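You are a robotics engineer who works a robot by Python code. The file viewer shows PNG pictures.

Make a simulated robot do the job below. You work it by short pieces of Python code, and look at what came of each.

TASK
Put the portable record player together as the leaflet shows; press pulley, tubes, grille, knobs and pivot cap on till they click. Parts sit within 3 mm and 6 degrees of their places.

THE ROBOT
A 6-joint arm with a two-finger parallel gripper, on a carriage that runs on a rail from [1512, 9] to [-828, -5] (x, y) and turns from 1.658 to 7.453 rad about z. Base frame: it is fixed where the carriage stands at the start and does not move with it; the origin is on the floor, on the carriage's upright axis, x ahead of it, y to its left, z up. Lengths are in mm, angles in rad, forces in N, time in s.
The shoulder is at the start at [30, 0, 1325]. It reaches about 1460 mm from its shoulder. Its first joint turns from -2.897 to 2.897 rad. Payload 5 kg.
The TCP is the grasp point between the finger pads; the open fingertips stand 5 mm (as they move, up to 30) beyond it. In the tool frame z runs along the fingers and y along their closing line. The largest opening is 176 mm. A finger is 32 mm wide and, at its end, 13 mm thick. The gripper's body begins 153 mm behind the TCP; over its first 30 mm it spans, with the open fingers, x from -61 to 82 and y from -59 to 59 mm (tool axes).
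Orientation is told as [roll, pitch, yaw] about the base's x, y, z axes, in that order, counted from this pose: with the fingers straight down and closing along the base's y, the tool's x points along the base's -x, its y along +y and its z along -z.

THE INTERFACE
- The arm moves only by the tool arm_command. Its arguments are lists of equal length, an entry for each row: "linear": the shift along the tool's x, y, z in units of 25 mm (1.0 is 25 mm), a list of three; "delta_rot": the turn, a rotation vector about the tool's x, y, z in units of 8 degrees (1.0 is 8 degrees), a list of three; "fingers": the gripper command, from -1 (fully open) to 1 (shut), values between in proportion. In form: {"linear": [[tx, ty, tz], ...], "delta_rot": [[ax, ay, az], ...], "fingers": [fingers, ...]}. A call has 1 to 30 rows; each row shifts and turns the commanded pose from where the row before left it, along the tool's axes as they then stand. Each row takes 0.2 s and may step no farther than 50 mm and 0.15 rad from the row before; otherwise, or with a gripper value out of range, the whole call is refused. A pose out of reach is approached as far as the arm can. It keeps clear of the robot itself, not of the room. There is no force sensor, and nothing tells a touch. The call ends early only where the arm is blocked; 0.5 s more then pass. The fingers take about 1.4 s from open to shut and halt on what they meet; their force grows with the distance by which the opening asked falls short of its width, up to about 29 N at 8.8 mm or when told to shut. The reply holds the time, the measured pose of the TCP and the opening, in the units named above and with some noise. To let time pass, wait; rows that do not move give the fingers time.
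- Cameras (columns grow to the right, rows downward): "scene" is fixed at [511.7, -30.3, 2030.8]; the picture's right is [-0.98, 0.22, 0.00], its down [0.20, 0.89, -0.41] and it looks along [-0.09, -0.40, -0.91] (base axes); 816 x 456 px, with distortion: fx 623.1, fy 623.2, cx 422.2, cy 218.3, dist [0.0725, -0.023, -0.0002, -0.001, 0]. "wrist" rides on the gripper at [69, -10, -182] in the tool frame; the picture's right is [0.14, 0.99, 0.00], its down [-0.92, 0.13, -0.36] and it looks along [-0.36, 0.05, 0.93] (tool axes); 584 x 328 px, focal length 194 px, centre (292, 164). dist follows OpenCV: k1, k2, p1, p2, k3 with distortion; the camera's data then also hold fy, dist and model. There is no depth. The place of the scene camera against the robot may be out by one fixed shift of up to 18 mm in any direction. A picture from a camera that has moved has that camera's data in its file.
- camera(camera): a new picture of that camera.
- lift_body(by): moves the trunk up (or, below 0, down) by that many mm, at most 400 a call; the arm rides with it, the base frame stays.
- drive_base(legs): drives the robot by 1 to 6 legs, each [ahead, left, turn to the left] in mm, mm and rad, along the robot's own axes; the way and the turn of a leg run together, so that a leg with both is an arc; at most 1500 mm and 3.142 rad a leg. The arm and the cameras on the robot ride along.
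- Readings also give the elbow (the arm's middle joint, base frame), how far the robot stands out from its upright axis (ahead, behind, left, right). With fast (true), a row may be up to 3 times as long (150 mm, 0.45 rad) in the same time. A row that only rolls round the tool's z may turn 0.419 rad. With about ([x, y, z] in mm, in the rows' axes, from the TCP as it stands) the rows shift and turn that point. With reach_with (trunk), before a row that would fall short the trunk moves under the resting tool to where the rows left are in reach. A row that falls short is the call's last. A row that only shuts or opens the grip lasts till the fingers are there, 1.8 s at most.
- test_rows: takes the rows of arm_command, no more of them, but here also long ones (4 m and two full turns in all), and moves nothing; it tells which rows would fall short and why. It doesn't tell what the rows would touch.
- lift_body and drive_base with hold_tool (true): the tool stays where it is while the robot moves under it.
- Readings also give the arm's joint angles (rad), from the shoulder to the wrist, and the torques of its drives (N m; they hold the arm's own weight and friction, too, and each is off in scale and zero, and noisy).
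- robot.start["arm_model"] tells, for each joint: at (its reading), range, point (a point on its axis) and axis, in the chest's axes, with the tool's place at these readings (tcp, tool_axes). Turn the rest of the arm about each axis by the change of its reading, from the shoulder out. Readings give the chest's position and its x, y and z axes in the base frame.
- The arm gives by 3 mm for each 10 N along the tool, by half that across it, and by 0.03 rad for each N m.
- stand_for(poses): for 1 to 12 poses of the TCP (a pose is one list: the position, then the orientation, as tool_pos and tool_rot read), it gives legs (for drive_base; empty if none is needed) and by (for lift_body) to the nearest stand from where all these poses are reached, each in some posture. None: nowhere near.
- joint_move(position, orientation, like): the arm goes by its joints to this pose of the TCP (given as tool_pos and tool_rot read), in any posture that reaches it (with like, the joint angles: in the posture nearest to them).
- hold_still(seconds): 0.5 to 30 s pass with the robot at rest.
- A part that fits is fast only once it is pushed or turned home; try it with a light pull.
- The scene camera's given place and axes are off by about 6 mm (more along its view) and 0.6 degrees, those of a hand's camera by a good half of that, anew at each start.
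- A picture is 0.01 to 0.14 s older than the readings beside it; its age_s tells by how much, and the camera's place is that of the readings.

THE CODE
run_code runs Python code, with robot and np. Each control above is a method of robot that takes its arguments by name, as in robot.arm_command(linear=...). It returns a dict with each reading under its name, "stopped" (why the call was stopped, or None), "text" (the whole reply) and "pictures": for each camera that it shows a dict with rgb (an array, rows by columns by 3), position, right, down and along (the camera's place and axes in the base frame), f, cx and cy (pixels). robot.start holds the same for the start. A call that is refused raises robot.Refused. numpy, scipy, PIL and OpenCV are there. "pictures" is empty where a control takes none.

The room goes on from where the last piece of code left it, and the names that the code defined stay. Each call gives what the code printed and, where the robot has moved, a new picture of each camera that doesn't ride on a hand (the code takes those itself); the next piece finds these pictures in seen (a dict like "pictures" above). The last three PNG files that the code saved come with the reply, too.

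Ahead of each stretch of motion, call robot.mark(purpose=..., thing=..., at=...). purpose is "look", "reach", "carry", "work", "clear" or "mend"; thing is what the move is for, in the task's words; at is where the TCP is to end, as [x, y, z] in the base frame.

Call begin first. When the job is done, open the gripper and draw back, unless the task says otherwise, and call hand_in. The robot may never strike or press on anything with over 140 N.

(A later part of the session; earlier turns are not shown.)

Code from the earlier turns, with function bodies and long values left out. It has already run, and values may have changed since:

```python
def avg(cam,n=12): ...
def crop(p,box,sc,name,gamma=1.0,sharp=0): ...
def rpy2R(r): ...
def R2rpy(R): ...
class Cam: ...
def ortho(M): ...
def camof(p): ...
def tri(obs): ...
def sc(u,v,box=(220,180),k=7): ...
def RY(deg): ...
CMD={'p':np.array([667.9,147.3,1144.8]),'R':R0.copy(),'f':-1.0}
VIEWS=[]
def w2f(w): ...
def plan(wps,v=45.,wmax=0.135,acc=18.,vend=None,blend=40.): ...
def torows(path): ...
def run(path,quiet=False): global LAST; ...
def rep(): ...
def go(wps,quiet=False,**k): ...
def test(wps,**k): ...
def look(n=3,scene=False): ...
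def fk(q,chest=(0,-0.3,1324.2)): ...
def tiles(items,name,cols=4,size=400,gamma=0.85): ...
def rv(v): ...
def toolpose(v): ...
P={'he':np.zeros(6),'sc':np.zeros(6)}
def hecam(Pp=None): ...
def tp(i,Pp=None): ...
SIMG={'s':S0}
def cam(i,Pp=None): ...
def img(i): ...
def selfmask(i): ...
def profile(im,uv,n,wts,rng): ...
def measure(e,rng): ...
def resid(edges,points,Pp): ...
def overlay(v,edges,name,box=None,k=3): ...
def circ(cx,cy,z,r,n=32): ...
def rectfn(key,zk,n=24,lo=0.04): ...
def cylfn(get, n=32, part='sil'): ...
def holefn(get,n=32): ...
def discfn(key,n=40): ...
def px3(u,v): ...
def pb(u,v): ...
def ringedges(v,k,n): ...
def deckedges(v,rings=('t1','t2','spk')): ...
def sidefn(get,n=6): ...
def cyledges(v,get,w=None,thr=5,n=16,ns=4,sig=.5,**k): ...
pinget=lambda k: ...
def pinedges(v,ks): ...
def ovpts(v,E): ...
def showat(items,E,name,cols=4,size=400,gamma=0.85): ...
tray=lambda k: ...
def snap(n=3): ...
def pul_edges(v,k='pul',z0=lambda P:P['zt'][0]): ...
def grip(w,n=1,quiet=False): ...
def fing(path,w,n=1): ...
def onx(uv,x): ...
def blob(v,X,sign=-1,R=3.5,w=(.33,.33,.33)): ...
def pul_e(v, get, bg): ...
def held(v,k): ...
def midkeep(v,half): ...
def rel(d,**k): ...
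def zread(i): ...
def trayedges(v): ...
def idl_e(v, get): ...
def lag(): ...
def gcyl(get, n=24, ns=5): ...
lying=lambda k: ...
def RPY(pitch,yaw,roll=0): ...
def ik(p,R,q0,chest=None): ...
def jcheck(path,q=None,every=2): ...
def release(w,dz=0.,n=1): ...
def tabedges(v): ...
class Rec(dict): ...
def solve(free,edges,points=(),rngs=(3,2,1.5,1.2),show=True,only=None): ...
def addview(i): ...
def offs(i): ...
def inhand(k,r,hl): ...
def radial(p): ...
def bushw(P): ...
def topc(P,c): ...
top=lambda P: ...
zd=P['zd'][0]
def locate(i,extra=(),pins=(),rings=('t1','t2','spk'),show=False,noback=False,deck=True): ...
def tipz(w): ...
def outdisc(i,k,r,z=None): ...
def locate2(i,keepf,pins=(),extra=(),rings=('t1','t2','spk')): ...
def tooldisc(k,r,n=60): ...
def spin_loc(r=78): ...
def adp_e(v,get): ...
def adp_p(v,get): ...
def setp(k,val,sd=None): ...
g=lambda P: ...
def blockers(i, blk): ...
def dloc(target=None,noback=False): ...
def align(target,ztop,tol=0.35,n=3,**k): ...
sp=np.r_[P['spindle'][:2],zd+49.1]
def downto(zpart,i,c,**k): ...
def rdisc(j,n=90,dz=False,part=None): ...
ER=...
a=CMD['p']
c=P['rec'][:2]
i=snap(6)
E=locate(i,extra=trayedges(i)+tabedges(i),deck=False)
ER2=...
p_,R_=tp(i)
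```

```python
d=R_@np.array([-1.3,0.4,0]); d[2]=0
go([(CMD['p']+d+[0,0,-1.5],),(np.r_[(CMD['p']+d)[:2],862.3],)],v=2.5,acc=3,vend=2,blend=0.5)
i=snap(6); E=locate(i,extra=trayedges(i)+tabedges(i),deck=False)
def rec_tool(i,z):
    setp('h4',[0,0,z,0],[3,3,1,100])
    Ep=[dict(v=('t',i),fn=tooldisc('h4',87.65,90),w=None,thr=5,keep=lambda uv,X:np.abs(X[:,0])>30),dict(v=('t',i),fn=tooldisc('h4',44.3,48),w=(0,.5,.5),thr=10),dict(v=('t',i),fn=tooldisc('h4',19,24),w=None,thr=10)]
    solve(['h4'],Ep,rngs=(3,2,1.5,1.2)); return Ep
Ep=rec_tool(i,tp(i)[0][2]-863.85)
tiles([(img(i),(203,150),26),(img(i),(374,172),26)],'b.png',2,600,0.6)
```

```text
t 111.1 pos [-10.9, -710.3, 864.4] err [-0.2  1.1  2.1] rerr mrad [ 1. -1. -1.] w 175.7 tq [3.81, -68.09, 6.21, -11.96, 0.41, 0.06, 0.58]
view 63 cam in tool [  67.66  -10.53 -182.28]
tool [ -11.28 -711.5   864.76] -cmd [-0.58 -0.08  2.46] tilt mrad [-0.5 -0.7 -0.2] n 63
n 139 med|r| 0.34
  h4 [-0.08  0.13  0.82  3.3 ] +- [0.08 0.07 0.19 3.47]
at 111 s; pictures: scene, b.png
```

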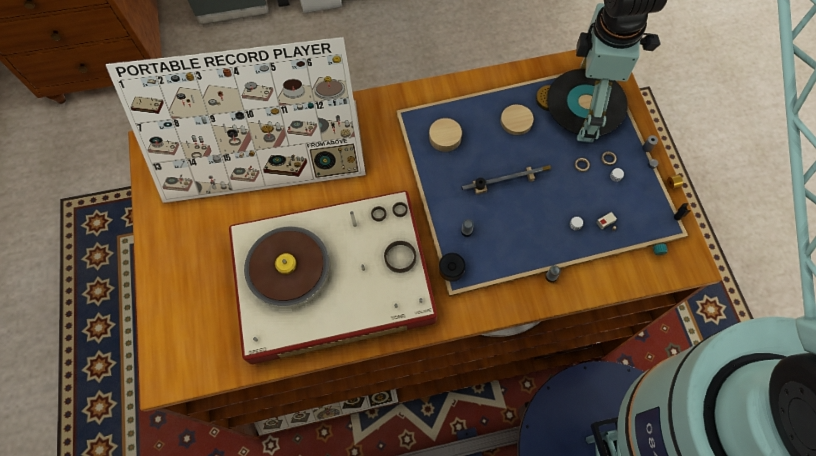

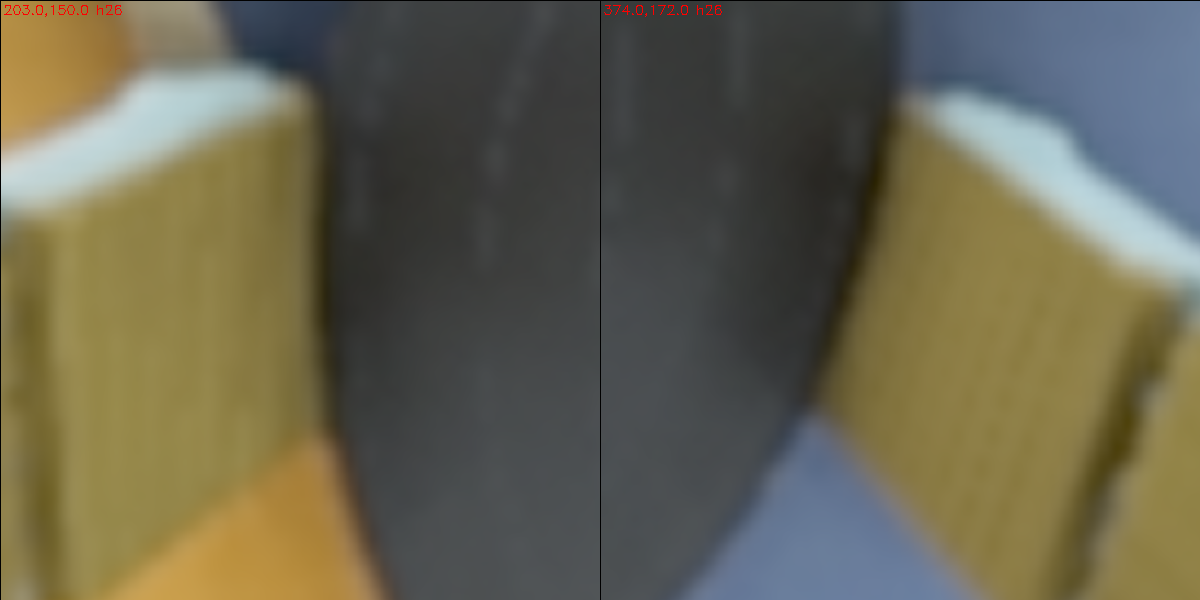

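```python
rel([0,0,-3],v=2,acc=3,vend=2)
i=snap(6); E=locate(i,extra=trayedges(i)+tabedges(i),deck=False); Ep=rec_tool(i,tp(i)[0][2]-863.85)
if tp(i)[0][2]<862.8:
    grip(160); i=snap(6); E=locate(i,extra=trayedges(i)+tabedges(i),deck=False); Ep=rec_tool(i,tp(i)[0][2]-863.85)
tiles([(img(i),(203,150),26),(img(i),(374,172),26)],'b.png',2,600,0.6)
```

```text
t 111.8 pos [-10.2, -710.4, 860.8] err [0.5 1.  1.5] rerr mrad [ 1. -1. -1.] w 175.7 tq [3.29, -70.43, 6.64, -10.44, 0.6, 0.14, 0.46]
view 64 cam in tool [  68.29  -10.55 -181.88]
tool [ -11.11 -710.95  860.85] -cmd [-0.41  0.46  1.55] tilt mrad [ 0.2 -1.  -0.3] n 61
n 140 med|r| 0.38
  h4 [-0.12 -0.53 -3.23  5.85] +- [0.08 0.07 0.18 3.37]
t 112.6 pos [-11.6, -710.8, 860.6] err [-0.9  0.6  1.3] rerr mrad [-2.  1.  0.] w 174.4 tq [3.65, -67.64, 5.29, -11.64, 0.38, 0.26, 0.48]
view 65 cam in tool [  68.06   -8.96 -181.98]
tool [ -11.17 -710.91  861.54] -cmd [-0.48  0.5   2.24] tilt mrad [-1.7 -0.3 -0.5] n 61
n 138 med|r| 0.35
  h4 [-0.15 -0.11 -2.67  6.04] +- [0.08 0.07 0.18 3.35]
at 113 s; pictures: scene, b.png
```

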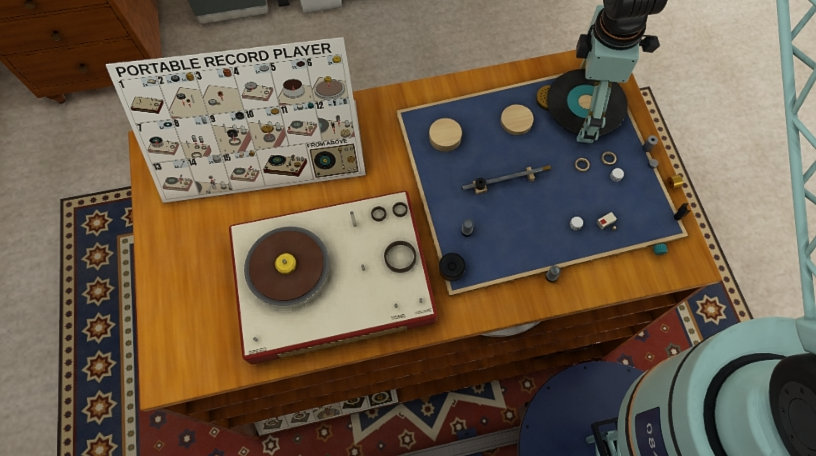

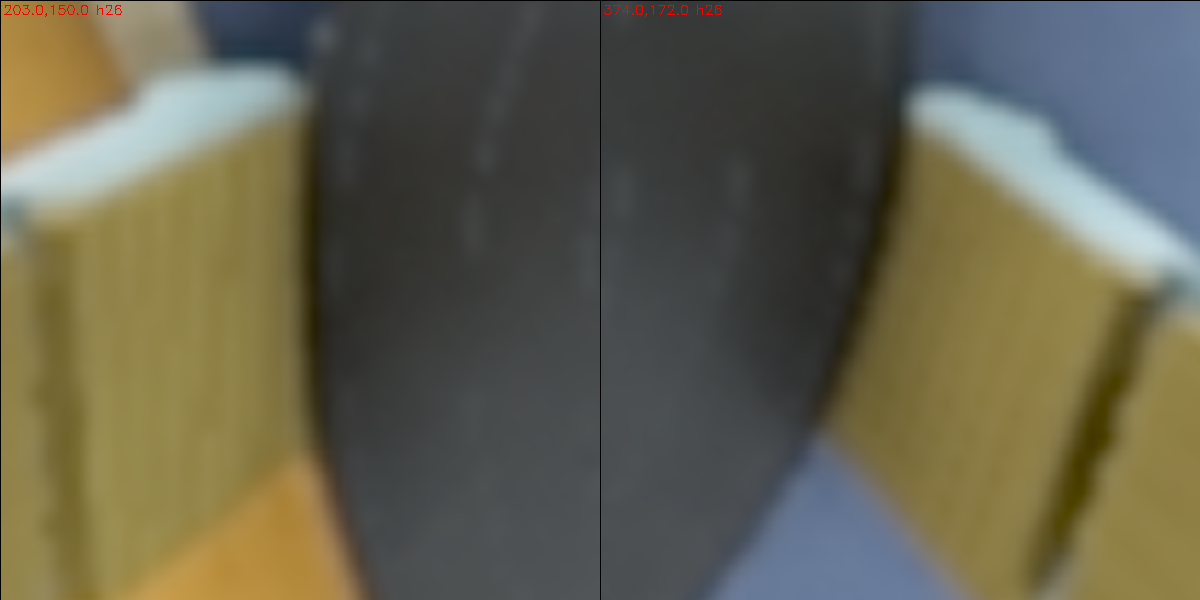

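```python
setp('h',[-0.15,-0.1,-0.7]); Rt=RY(-30); tgt=np.r_[P['spindle'][:2]+[-0.7,-0.3],946]-Rt@P['h']
robot.mark(purpose='carry',thing='record',at=[674.7,-449.2,930])
a=CMD['p']
go([(np.r_[a[:2]+[3,0],950],),([150,-650,1000],),(np.r_[tgt[:2]+[-15,-5],1000],Rt),(tgt+[0,0,18],),(tgt,)],v=42,acc=12,vend=4)
BLK=[(674.7,-449.2,950,90)]
i,c=dloc(sp); Ep=rec_tool(i,-2.7)
overlay(i,VIEWS[i]['E'],'a.png')
```

```text
t 117.9 pos [674.7, -447.5, 947.5] err [0.8 1.8 2.2] rerr mrad [0. 1. 5.] w 174.4 tq [3.84, -71.54, 6.86, -16.48, 0.37, 0.17, 0.64]
view 66 cam in tool [  67.76  -10.73 -182.03]
  tool [ 674.68 -448.12  946.62] lag [0.79 1.21 1.32] tilt [-0.2 -0.3  4.4] n 95 part [ 674.76 -448.28  947.32] ('off', array([0.09, 0.91]))
n 142 med|r| 0.22
  h4 [-0.36 -0.12 -2.16  6.48] +- [0.07 0.07 0.17 3.28]
at 118 s; pictures: scene, a.png
```

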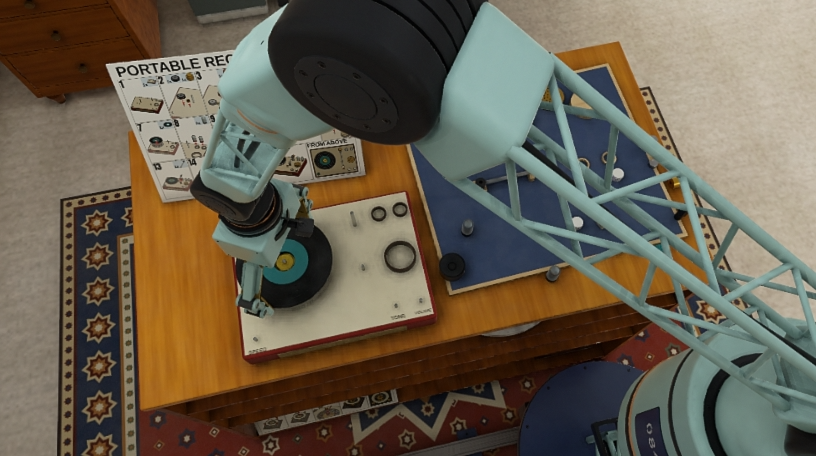

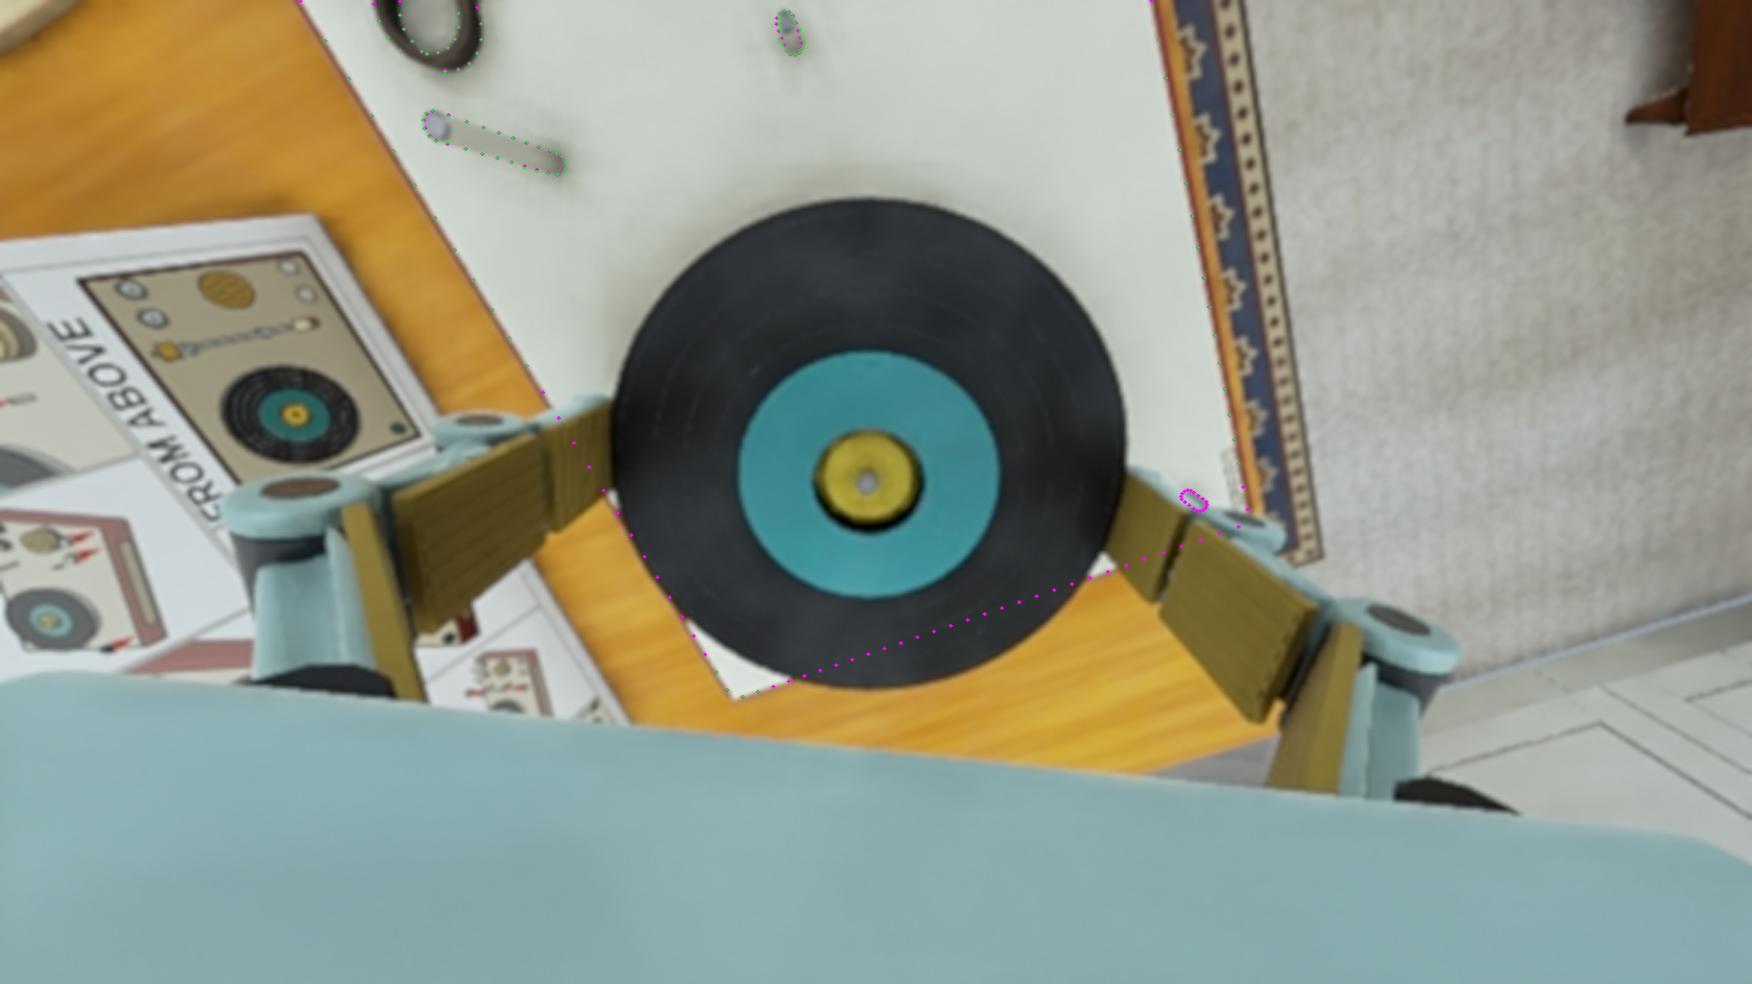

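```python
go([(CMD['p']+[-0.1,-0.8,-3],),(CMD['p']+[-0.1,-0.8,-11.5],)],v=3,acc=3,vend=2.5,blend=1); i,c=dloc(sp)
if offs(i)[2]<2.3:
    downto(928.6,i,c); i,c=dloc(sp)
Ep=rec_tool(i,-2.7)
tiles([(img(i),(289,160),30)],'b.png',1,600,0.8)
```

```text
t 119.1 pos [674.0, -450.2, 937.7] err [ 0.2 -0.1  3.9] rerr mrad [0. 1. 5.] w 174.4 tq [2.99, -65.17, 7.22, -14.75, 0.43, -0.13, 0.6]
view 67 cam in tool [  68.96  -10.04 -182.23]
  tool [ 674.6  -449.89  937.58] lag [0.8  0.24 3.78] tilt [ 0.2 -0.4  4.7] n 84 part [ 674.68 -450.05  938.28] ('off', array([-0.  , -0.86]))
n 134 med|r| 0.29
  h4 [-0.4  -0.1  -2.36 10.47] +- [0.07 0.07 0.18 3.36]
at 119 s; pictures: scene, b.png
```

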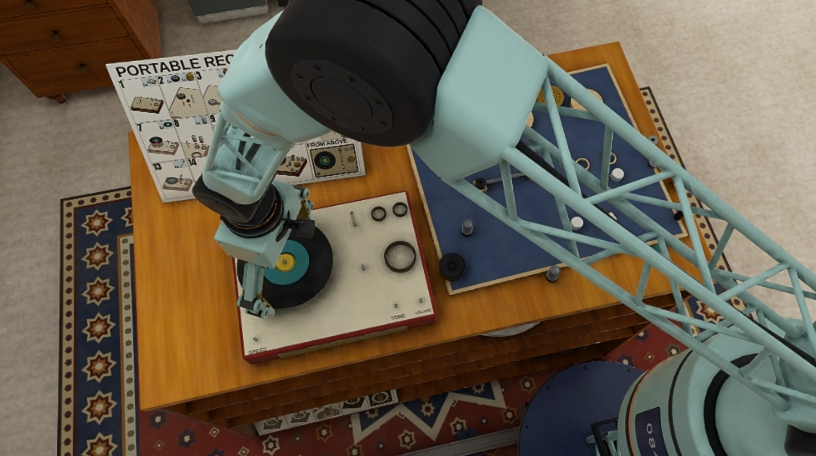

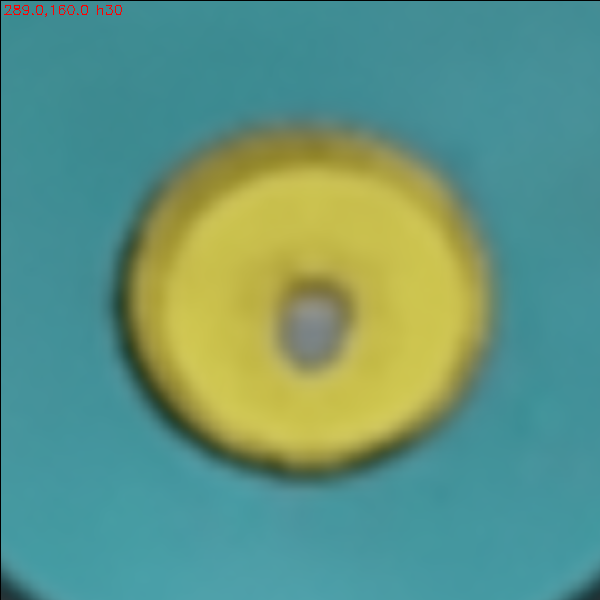

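```python
robot.mark(purpose='mend',thing='record',at=[674.7,-449.2,929.5])
a=CMD['p']; go([(a+[0.1,0.3,2.6],),(a+[0.1,1.0,2.8],),(a+[0.1,1.0,-0.3],)],v=1.5,acc=3,vend=1.5,blend=0.2); i,c=dloc(sp)
if offs(i)[2]<2.3:
    downto(928.6,i,c); i,c=dloc(sp)
Ep=rec_tool(i,-2.7)
tiles([(img(i),(289,160),30)],'b.png',1,600,0.8)
```

```text
t 120.2 pos [674.0, -448.5, 938.4] err [0.1 0.6 4.9] rerr mrad [0. 0. 5.] w 174.4 tq [3.29, -67.16, 6.65, -14.08, 0.31, 0.17, 0.74]
view 68 cam in tool [  68.2   -10.86 -181.9 ]
  tool [ 674.12 -448.88  937.48] lag [0.23 0.26 3.98] tilt [-0.3 -1.6  4.5] n 86 part [ 674.2  -449.04  938.18] ('off', array([-0.47,  0.16]))
n 136 med|r| 0.29
  h4 [-0.41 -0.05 -2.26 11.31] +- [0.08 0.07 0.18 3.37]
at 120 s; pictures: scene, b.png
```

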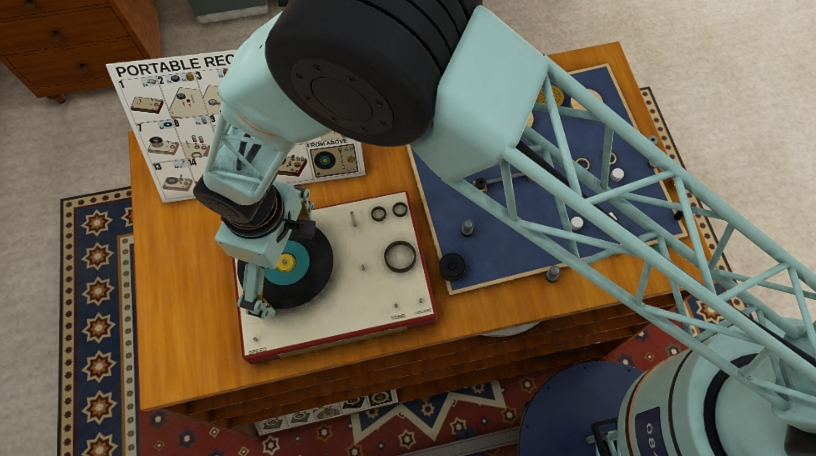

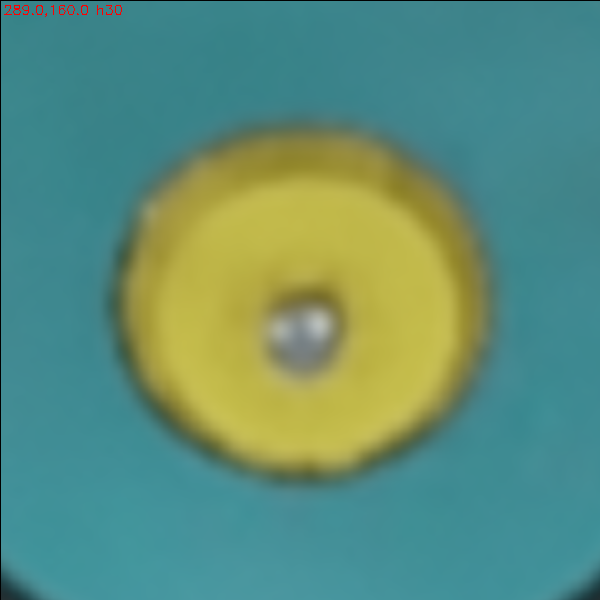

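```python
def wiggle(c0,r,z,n=8,turns=1,dz_end=0):
    R=CMD['R']; f=CMD['f']; path=[(np.r_[c0,z],R,f)]
    for k in range(n*turns):
        a=2*np.pi*k/n; path.append((np.r_[c0+r*np.array([np.cos(a),np.sin(a)]),z],R,f))
    path.append((np.r_[c0,z],R,f))
    if dz_end: path.append((np.r_[c0,z+dz_end],R,f))
    return run(path,quiet=True)
wiggle(CMD['p'][:2]+[0.45,0.25],0.8,935.2,n=6,dz_end=-1.5); i,c=dloc(sp)
if offs(i)[2]<2.3:
    downto(928.6,i,c); i,c=dloc(sp)
Ep=rec_tool(i,-2.7)
tiles([(img(i),(289,160),30)],'b.png',1,600,0.8)
```

```text
view 69 cam in tool [  68.08  -10.34 -183.07]
  tool [ 675.11 -449.34  935.19] lag [ 0.76 -0.45  1.49] tilt [-0.7 -0.5 -3.2] n 83 part [ 675.18 -449.5   935.89] ('off', array([ 0.51, -0.3 ]))
view 70 cam in tool [  67.93  -11.1  -180.37]
  tool [ 674.89 -449.37  928.7 ] lag [ 0.55 -0.48  1.41] tilt [-1.4  0.8 -4. ] n 76 part [ 674.97 -449.53  929.41] ('off', array([ 0.3 , -0.33]))
n 132 med|r| 0.31
  h4 [-0.47 -0.07 -2.48 14.59] +- [0.08 0.07 0.18 3.43]
at 124 s; pictures: scene, b.png
```

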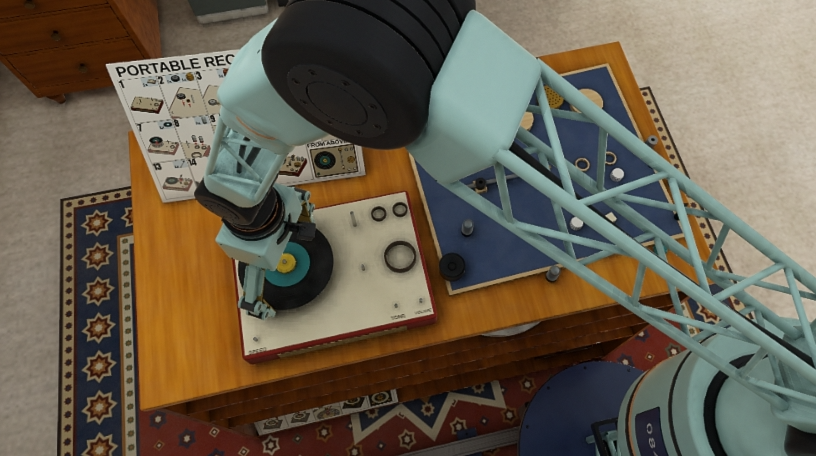

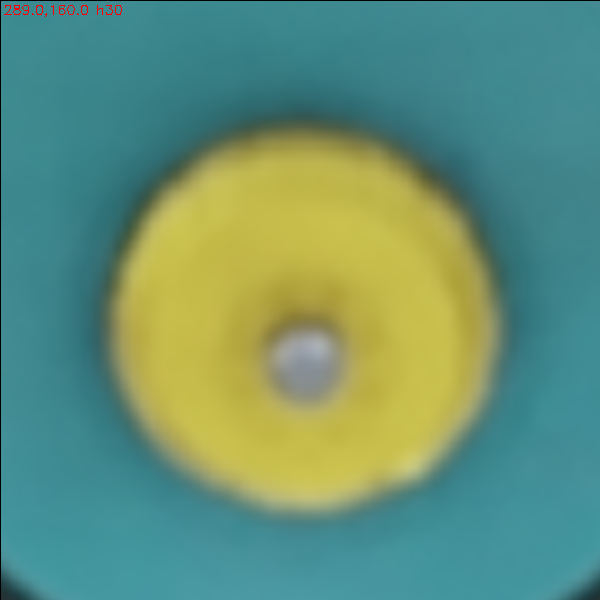

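```python
robot.mark(purpose='clear',thing='record',at=[674.3,-449,990])
grip(176,quiet=True)
go([(CMD['p']+[0,0,9],),(CMD['p']+[0,0,60],)],v=14,acc=3,vend=10)
i,c=dloc(sp)
setp('rec',[*sp[:2],931.5,87.65,44.3,19,.5],[3,3,5,.1,.1,.1,.1]); ER2=[dict(v=i,fn=rdisc(3),w=None,thr=6),dict(v=i,fn=rdisc(4,48),w=(0,.5,.5),thr=10)]; solve(['rec'],ER2,rngs=(3,2,1.2))
overlay(i,ER2,'a.png',(140,20,440,250),4)
# tubes
SIMG['s5']=avg('scene',3)
t1=tri([(cam(3),px3(986,257)),(cam(4),px3(1030,305)),(cam(24),px3(1340,122))]); t2=tri([(cam('s'),pb(826,1102)),(cam(3),px3(507,257)),(cam(4),px3(490,403)),(cam(29),px3(1250,468))]); print(t1,t2)
tiles([(img(24),(434,45),32),(img(36),(487,22),36),(img(29),(408,159),26),(img(4),(172,133),26)],'b.png',4,480,0.7)
```

```text
t 126.1 pos [674.3, -448.8, 988.6] err [-0.   0.1  1.3] rerr mrad [-4. -0. -4.] w 176.0 tq [3.57, -71.31, 6.37, -18.09, 0.47, 0.17, 0.38]
view 71 cam in tool [  66.4    -9.74 -182.9 ]
  tool [ 674.99 -449.68  987.91] lag [ 0.65 -0.8   0.61] tilt [-1.8 -0.3 -4.2] n 123 part [ 675.07 -449.84  988.61] ('off', array([ 0.39, -0.64]))
n 138 med|r| 0.18
  rec [ 674.95 -449.88  929.78   87.58   44.43   19.      0.5 ] +- [0.11 0.09 0.32 0.09 0.08 0.1  0.1 ]
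(array([ 317.57, -470.68,  894.44]), [array([ 0.61, -1.61]), array([-0.48,  1.57]), array([-0.31,  0.49])]) (array([ 177.46, -345.76,  880.43]), [array([-0.82,  0.16]), array([-0.31,  0.04]), array([0.63, 1.29]), array([-0.35, -0.95])])
at 126 s; pictures: scene, a.png, b.png
```

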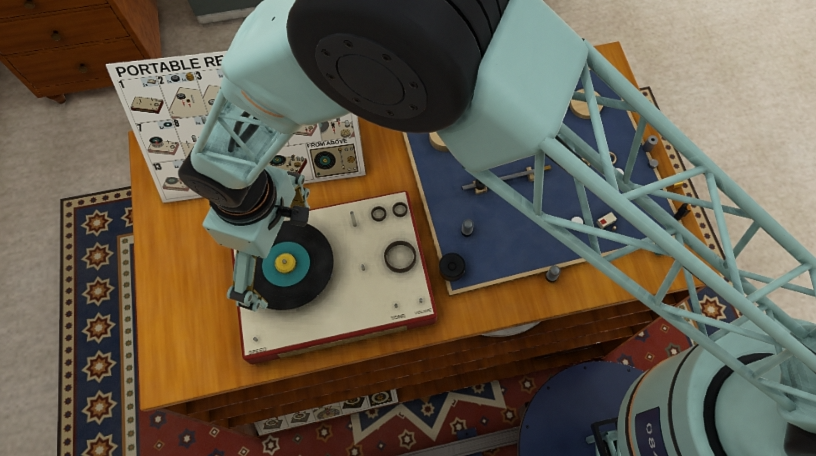

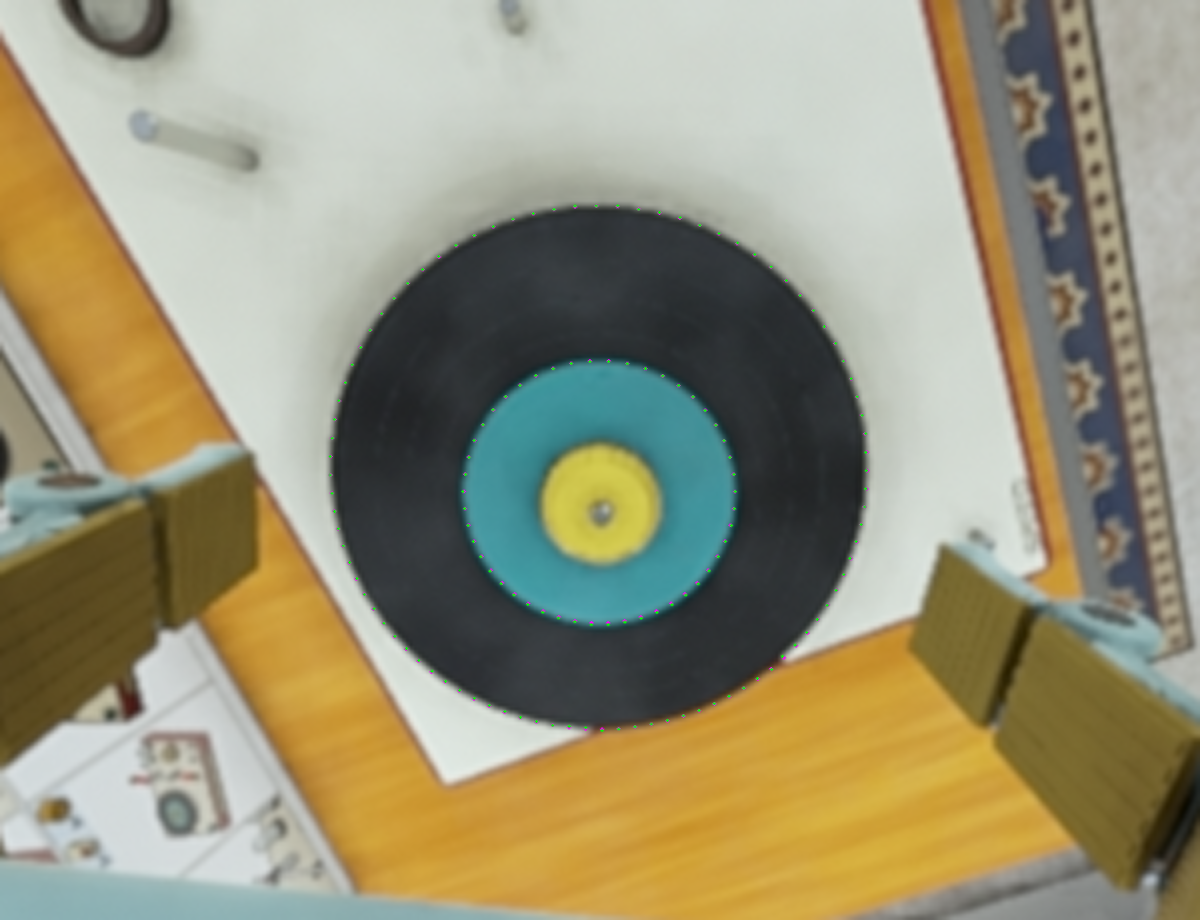

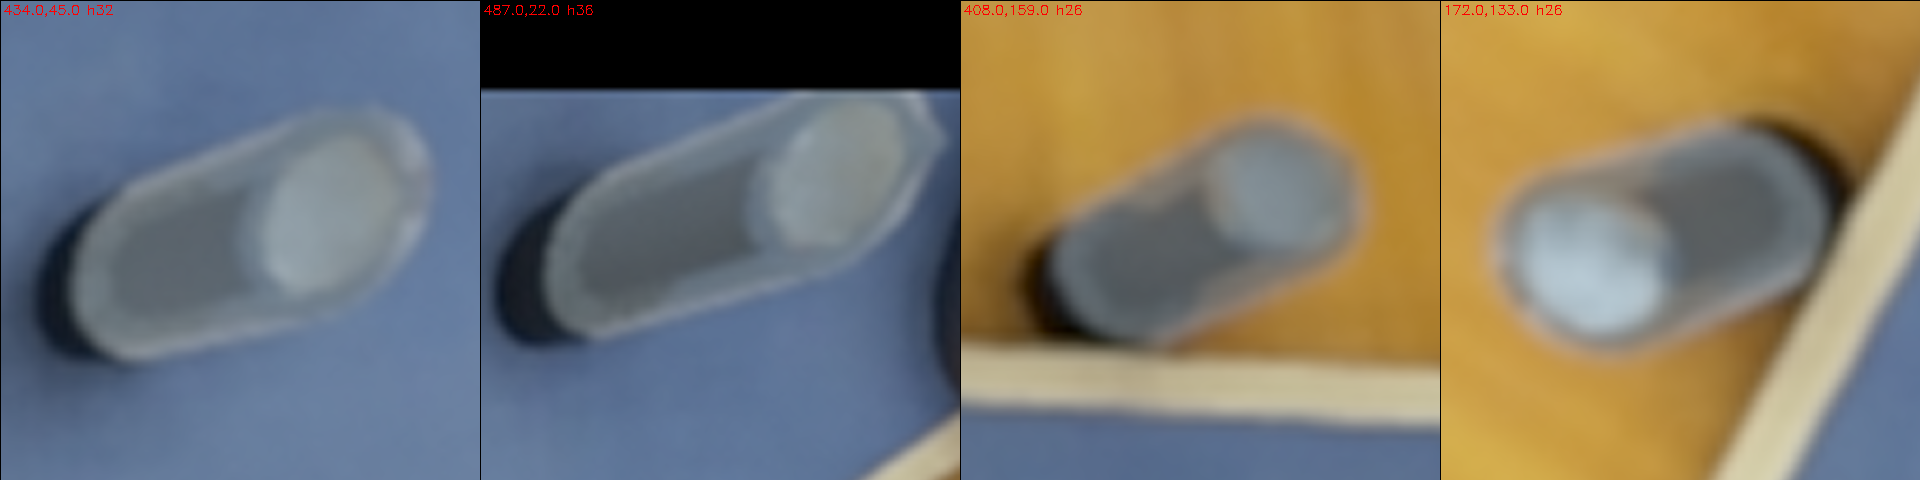

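```python
setp('tu1',[316,-470]); setp('tu2',[178,-345]); setp('tus',[11.,9,11.8,40]); setp('ztb',[838.3])   # base r, base h, glass r, glass top
def tube_e(v,get,sides=True):
    E=[dict(v=v,fn=cylfn(lambda P:(*get(P)[:2],0,get(P)[2],P['tus'][0]),24,'near'),w=(-.3,-.3,-.4),thr=5,nomask=True),
       dict(v=v,fn=cylfn(lambda P:(*get(P)[:2],0,get(P)[2]+P['tus'][1],P['tus'][2]),24,'near'),w=(.3,.3,.4),thr=6,nomask=True,keep=lambda uv,X:((X-get(P))[:,:2]@((cam(v).pos-get(P))[:2]/np.linalg.norm((cam(v).pos-get(P))[:2])))>5)]
    if sides: E.append(dict(v=v,fn=sidefn(lambda P:(*get(P)[:2],get(P)[2]+12,get(P)[2]+38,P['tus'][2]),8),w=None,thr=4,nomask=True))
    return E
g1=lambda P:np.r_[P['tu1'],P['zt'][0]]; g2=lambda P:np.r_[P['tu2'],P['ztb'][0]]
E=sum([tube_e(v,g1) for v in('s5',24,25,36,37)],[])+sum([tube_e(v,g2) for v in('s',3,4,5,29,30)],[])
solve(['tu1','tu2','tus','ztb'],E,rngs=(3,2,1.5,1.2))
tip=[np.array([487+(942-480-240)/6.667,22+(140-240)/6.667])]
c=cam(36); d=c.ray(tip[0]); t=(P['tu1']-c.pos[:2])@d[:2]/(d[:2]@d[:2]); print('tip',c.pos+t*d)
showat([(v,g1(P)+[0,0,25],34) for v in('s5',24,36,37)]+[(v,g2(P)+[0,0,25],26) for v in('s',3,4,29)],E,'a.png',4,450,0.7)
```

```text
n 357 med|r| 0.39
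  tu1 [ 319.1  -471.63] +- [0.07 0.06]
  tu2 [ 177.08 -346.03] +- [0.08 0.08]
  tus [10.4  11.06 11.15 40.  ] +- [ 0.07  0.16  0.05 30.  ]
  ztb [840.05] +- [0.2]
tip [ 319.41 -471.74  904.05]
at 126 s; pictures: a.png
```

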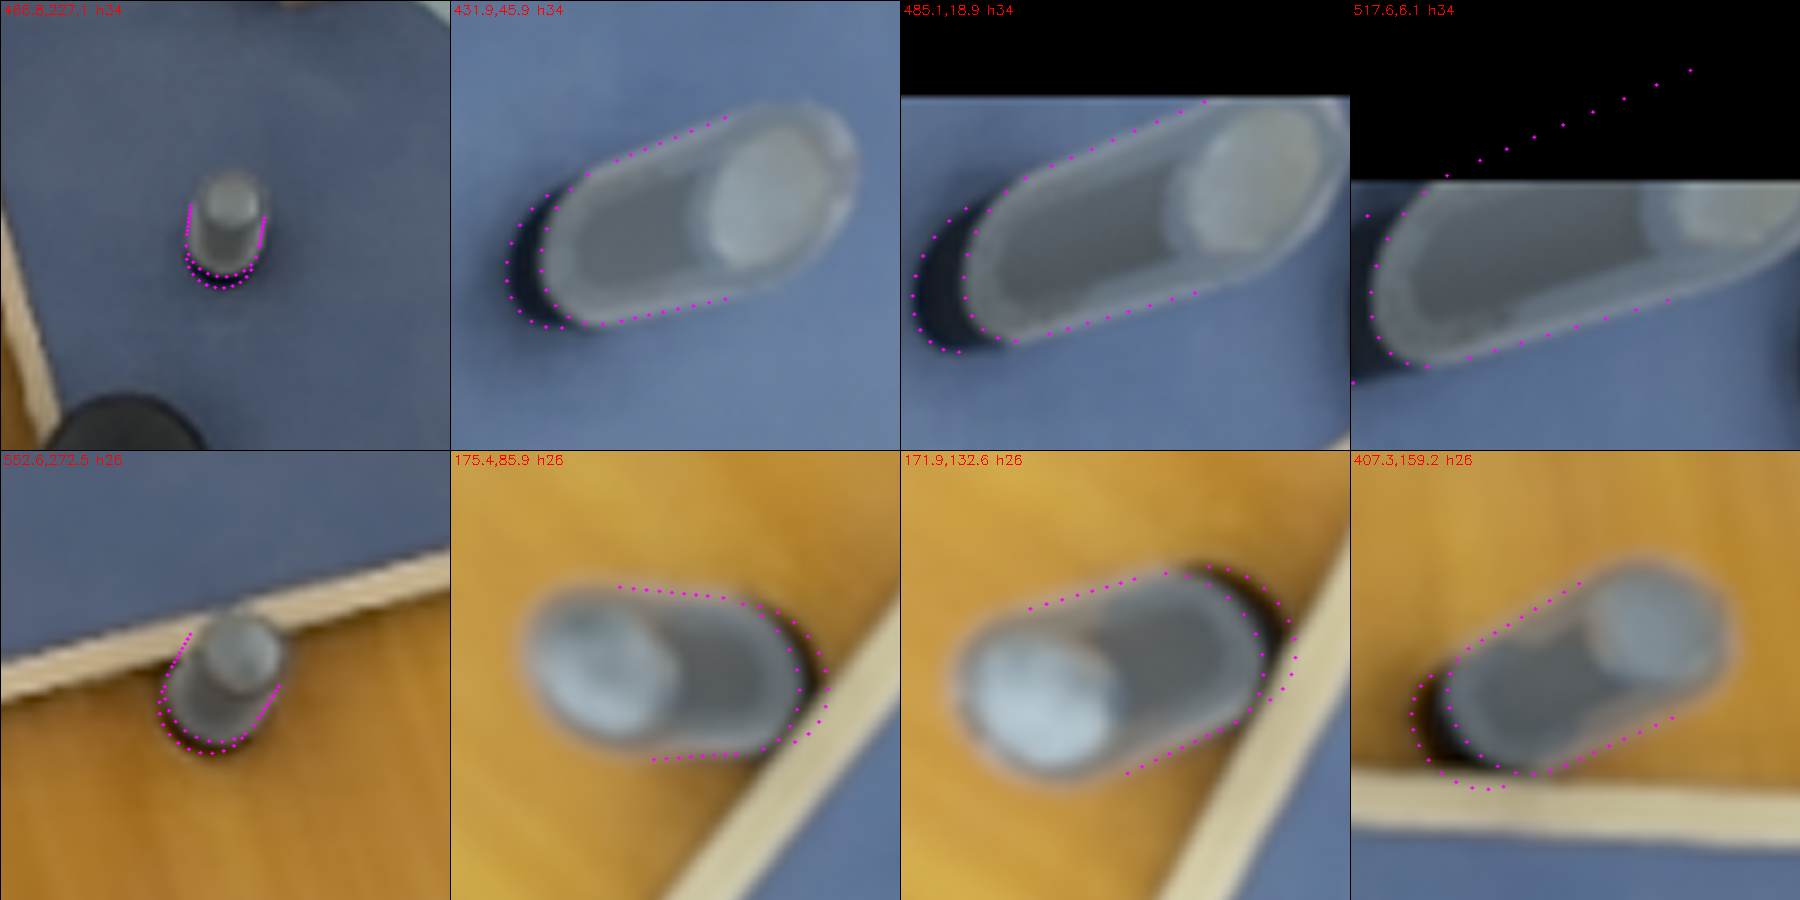

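```python
robot.mark(purpose='reach',thing='tube',at=[*P['tu1'],894])
a=CMD['p']; c=P['tu1']
go([(np.r_[a[:2]+[-40,0],1012],None,160),([420,-468,1010],RY(-14),55),(np.r_[c+[4,0],970],RY(-10),40),(np.r_[c,935],)],blend=25)
i=snap(); E=locate(i,extra=trayedges(i)+tabedges(i)); iH=i
E=tube_e(i,g1); solve(['tu1'],E,rngs=(2,1.5,1.2)); print(P['tu1']-tp(i)[0][:2])
overlay(i,E,'a.png'); showat([(i,g1(P)+[0,0,25],26)],E,'b.png',1,600,0.7)
```

```text
t 129.1 pos [320.4, -470.2, 938.5] err [1.3 1.4 3.5] rerr mrad [ 4. -3.  2.] w 39.8 tq [3.05, -56.09, 6.65, -6.71, 0.51, 0.3, 0.78]
view 72 cam in tool [  67.01   -9.32 -183.07]
tool [ 320.4  -470.44  938.5 ] -cmd [1.3  1.19 3.5 ] tilt mrad [3.4 0.8 1.8] n 110
n 28 med|r| 0.44
  tu1 [ 318.16 -471.95] +- [0.29 0.17]
[-2.24 -1.51]
at 129 s; pictures: scene, a.png, b.png
```

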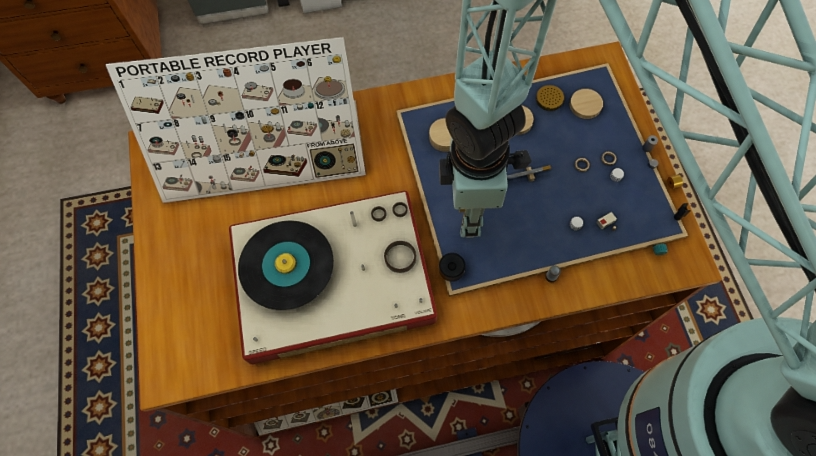

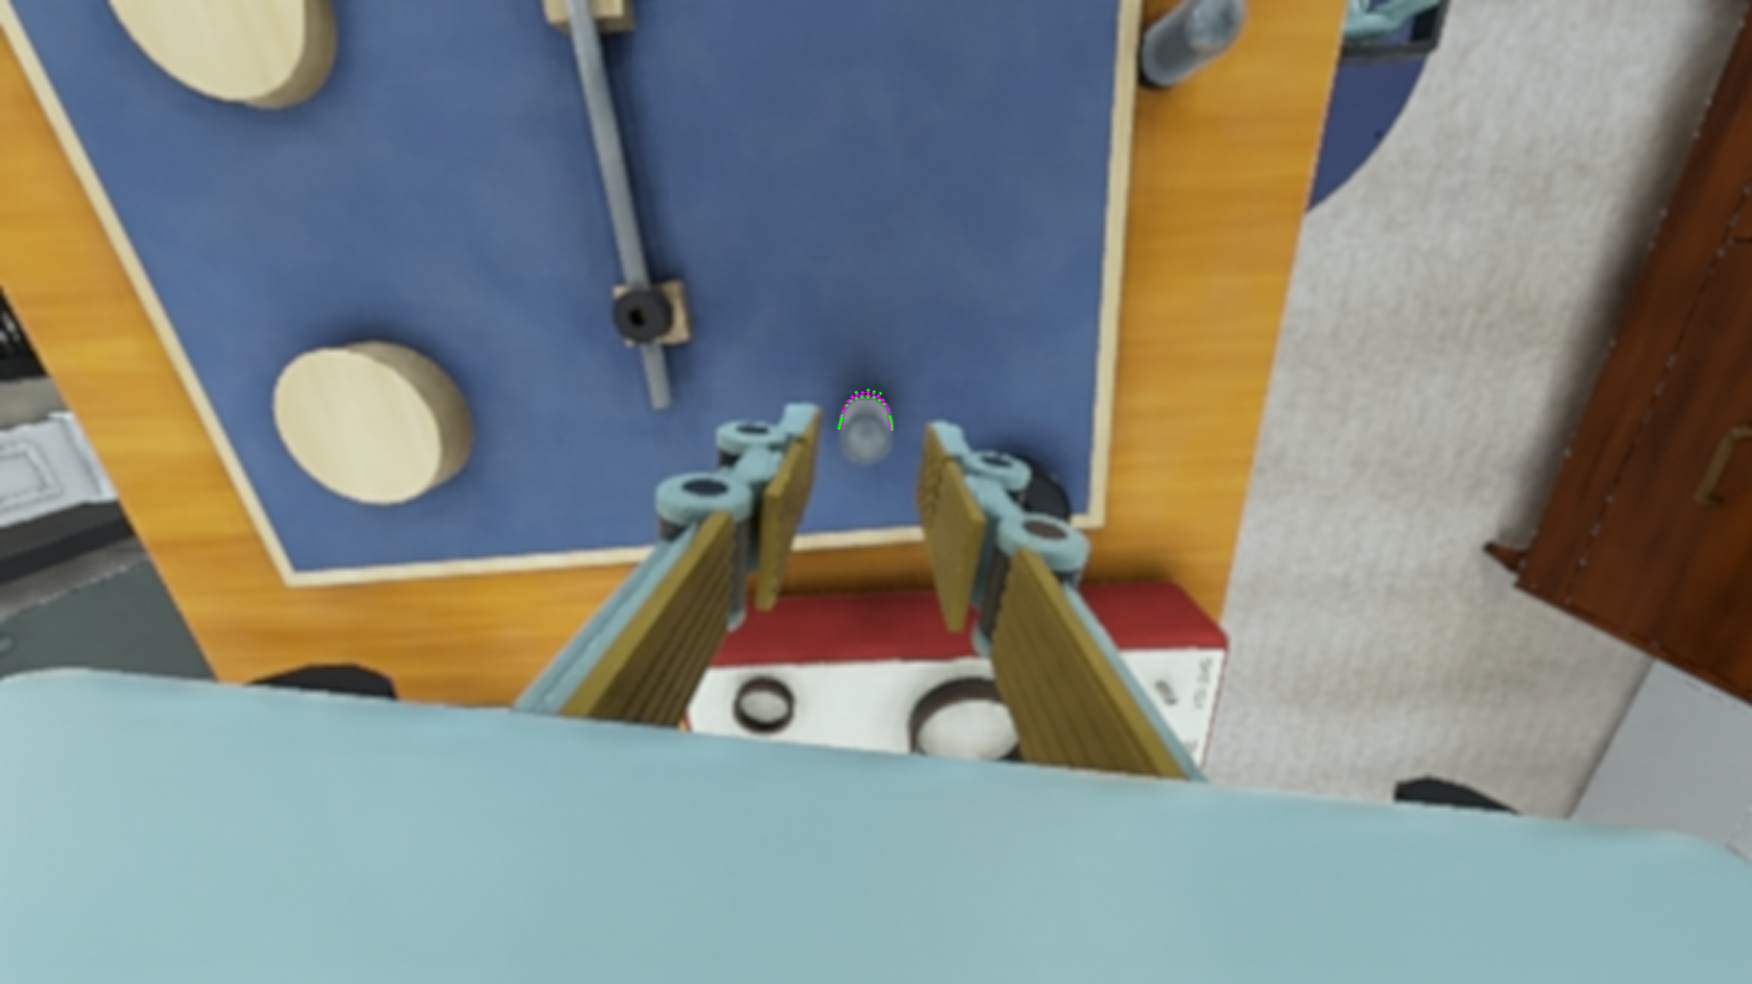

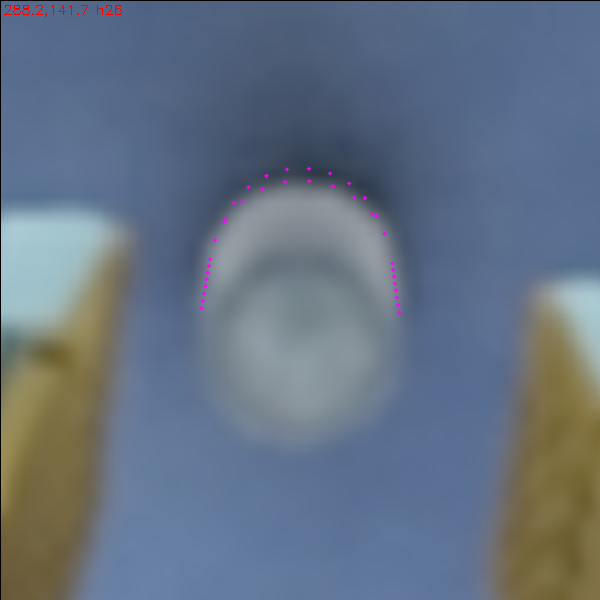

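```python
setp('tu1',[318.8,-471.8])
run(fing(plan([([318.2,-472.3,893.2],)],v=14,acc=8,vend=4),0))
i=snap(); E=locate(i,extra=trayedges(i)+tabedges(i)); iG=i
def tube_h(v,get):
    # near lower edge of the glass, and far shoulder of the dome
    return [dict(v=v,fn=cylfn(lambda P:(*get(P)[:2],0,get(P)[2]+P['tus'][1],P['tus'][2]),32,'near'),w=None,thr=5,nomask=True,keep=midkeep(v,7))]
E=tube_h(i,g1); setp('tu1',P['tu1'],[1,1]); solve(['tu1'],E,rngs=(2,1.2))
p_,R_=tp(i); setp('h',R_.T@(g1(P)-p_)); print(P['h']); P['h'][1]=-0.1
showat([(i,g1(P)+[0,0,25],26)],E,'b.png',1,600,0.7)
```

```text
t 131.1 pos [318.8, -472.8, 893.8] err [ 0.6 -0.5  0.6] rerr mrad [ 2. -0. -0.] w 21.6 tq [2.22, -58.85, 6.65, -4.19, 0.65, 0.06, 0.62]
view 73 cam in tool [  68.71   -9.04 -184.82]
tool [ 318.6  -472.33  895.29] -cmd [ 0.4  -0.03  2.09] tilt mrad [ 0.1 -0.9  0.2] n 65
n 7 med|r| 0.12
  tu1 [ 318.94 -472.23] +- [0.25 0.52]
[-0.27  0.14 46.34]
at 131 s; pictures: scene, b.png
```

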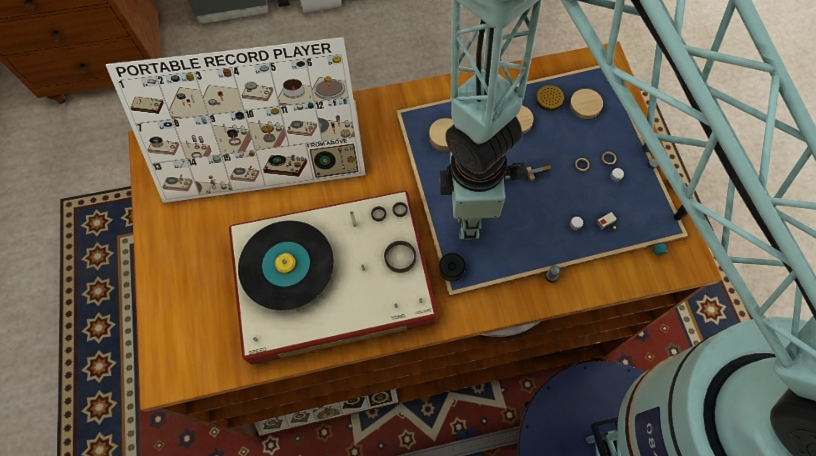

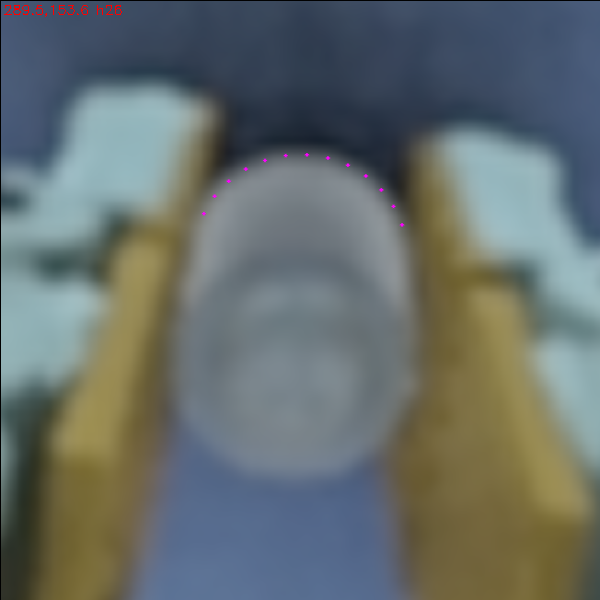

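```python
BLK=[(674.7,-449.2,932,89)]
so=np.r_[P['t1'][:2],zd+8.6]; Rt=RY(-10); tgt=so+[-0.5,-0.3,2]-Rt@P['h']
robot.mark(purpose='carry',thing='tube',at=[*so[:2],zd+46.3])
a=CMD['p']
go([(np.r_[a[:2]+[6,-2],985],),(np.r_[tgt[:2]+[-8,3],990],Rt),(tgt+[0,0,8],),(tgt,)],v=40,acc=14,vend=3)
DR=['t2','spk']
i,c=align(so,so[2],tol=0.5)
overlay(i,VIEWS[i]['E'],'a.png'); tiles([(img(iG),(289,150),26),(img(i),(289,150),26,cam(i).proj(circ(*so,14,24)[0]))],'b.png',2,600,0.7)
```

```text
t 133.6 pos [486.7, -525.2, 960.4] err [-0.4  0.2  3.2] rerr mrad [ 2. -2. -0.] w 21.6 tq [3.61, -64.83, 6.82, -13.79, 0.52, 0.26, 0.71]
view 74 cam in tool [  65.53  -10.07 -181.55]
  tool [ 487.55 -525.84  959.05] lag [ 0.49 -0.43  1.89] tilt [ 2.5 -2.6  1.2] n 190 part [ 487.92 -525.87  912.71] ('off', array([ 0.11, -0.61]))
view 75 cam in tool [  66.8   -10.53 -182.78]
  tool [ 486.33 -525.52  957.71] lag [-0.62 -0.65  1.55] tilt [ 3.8 -3.2  1.2] n 190 part [ 486.73 -525.49  911.37] ('off', array([-1.08, -0.23]))
view 76 cam in tool [  68.2   -10.78 -183.52]
  tool [ 488.59 -524.83  956.76] lag [ 0.66 -0.17  1.6 ] tilt [ 3.9 -1.2  1.9] n 195 part [ 488.89 -524.79  910.42] ('off', array([1.08, 0.46]))
view 77 cam in tool [  68.84   -9.11 -182.34]
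  tool [ 487.14 -525.68  955.72] lag [ 0.19 -0.6   0.96] tilt [ 4.8 -2.   1.1] n 187 part [ 487.48 -525.6   909.38] ('off', array([-0.33, -0.34]))
at 135 s; pictures: scene, a.png, b.png
```

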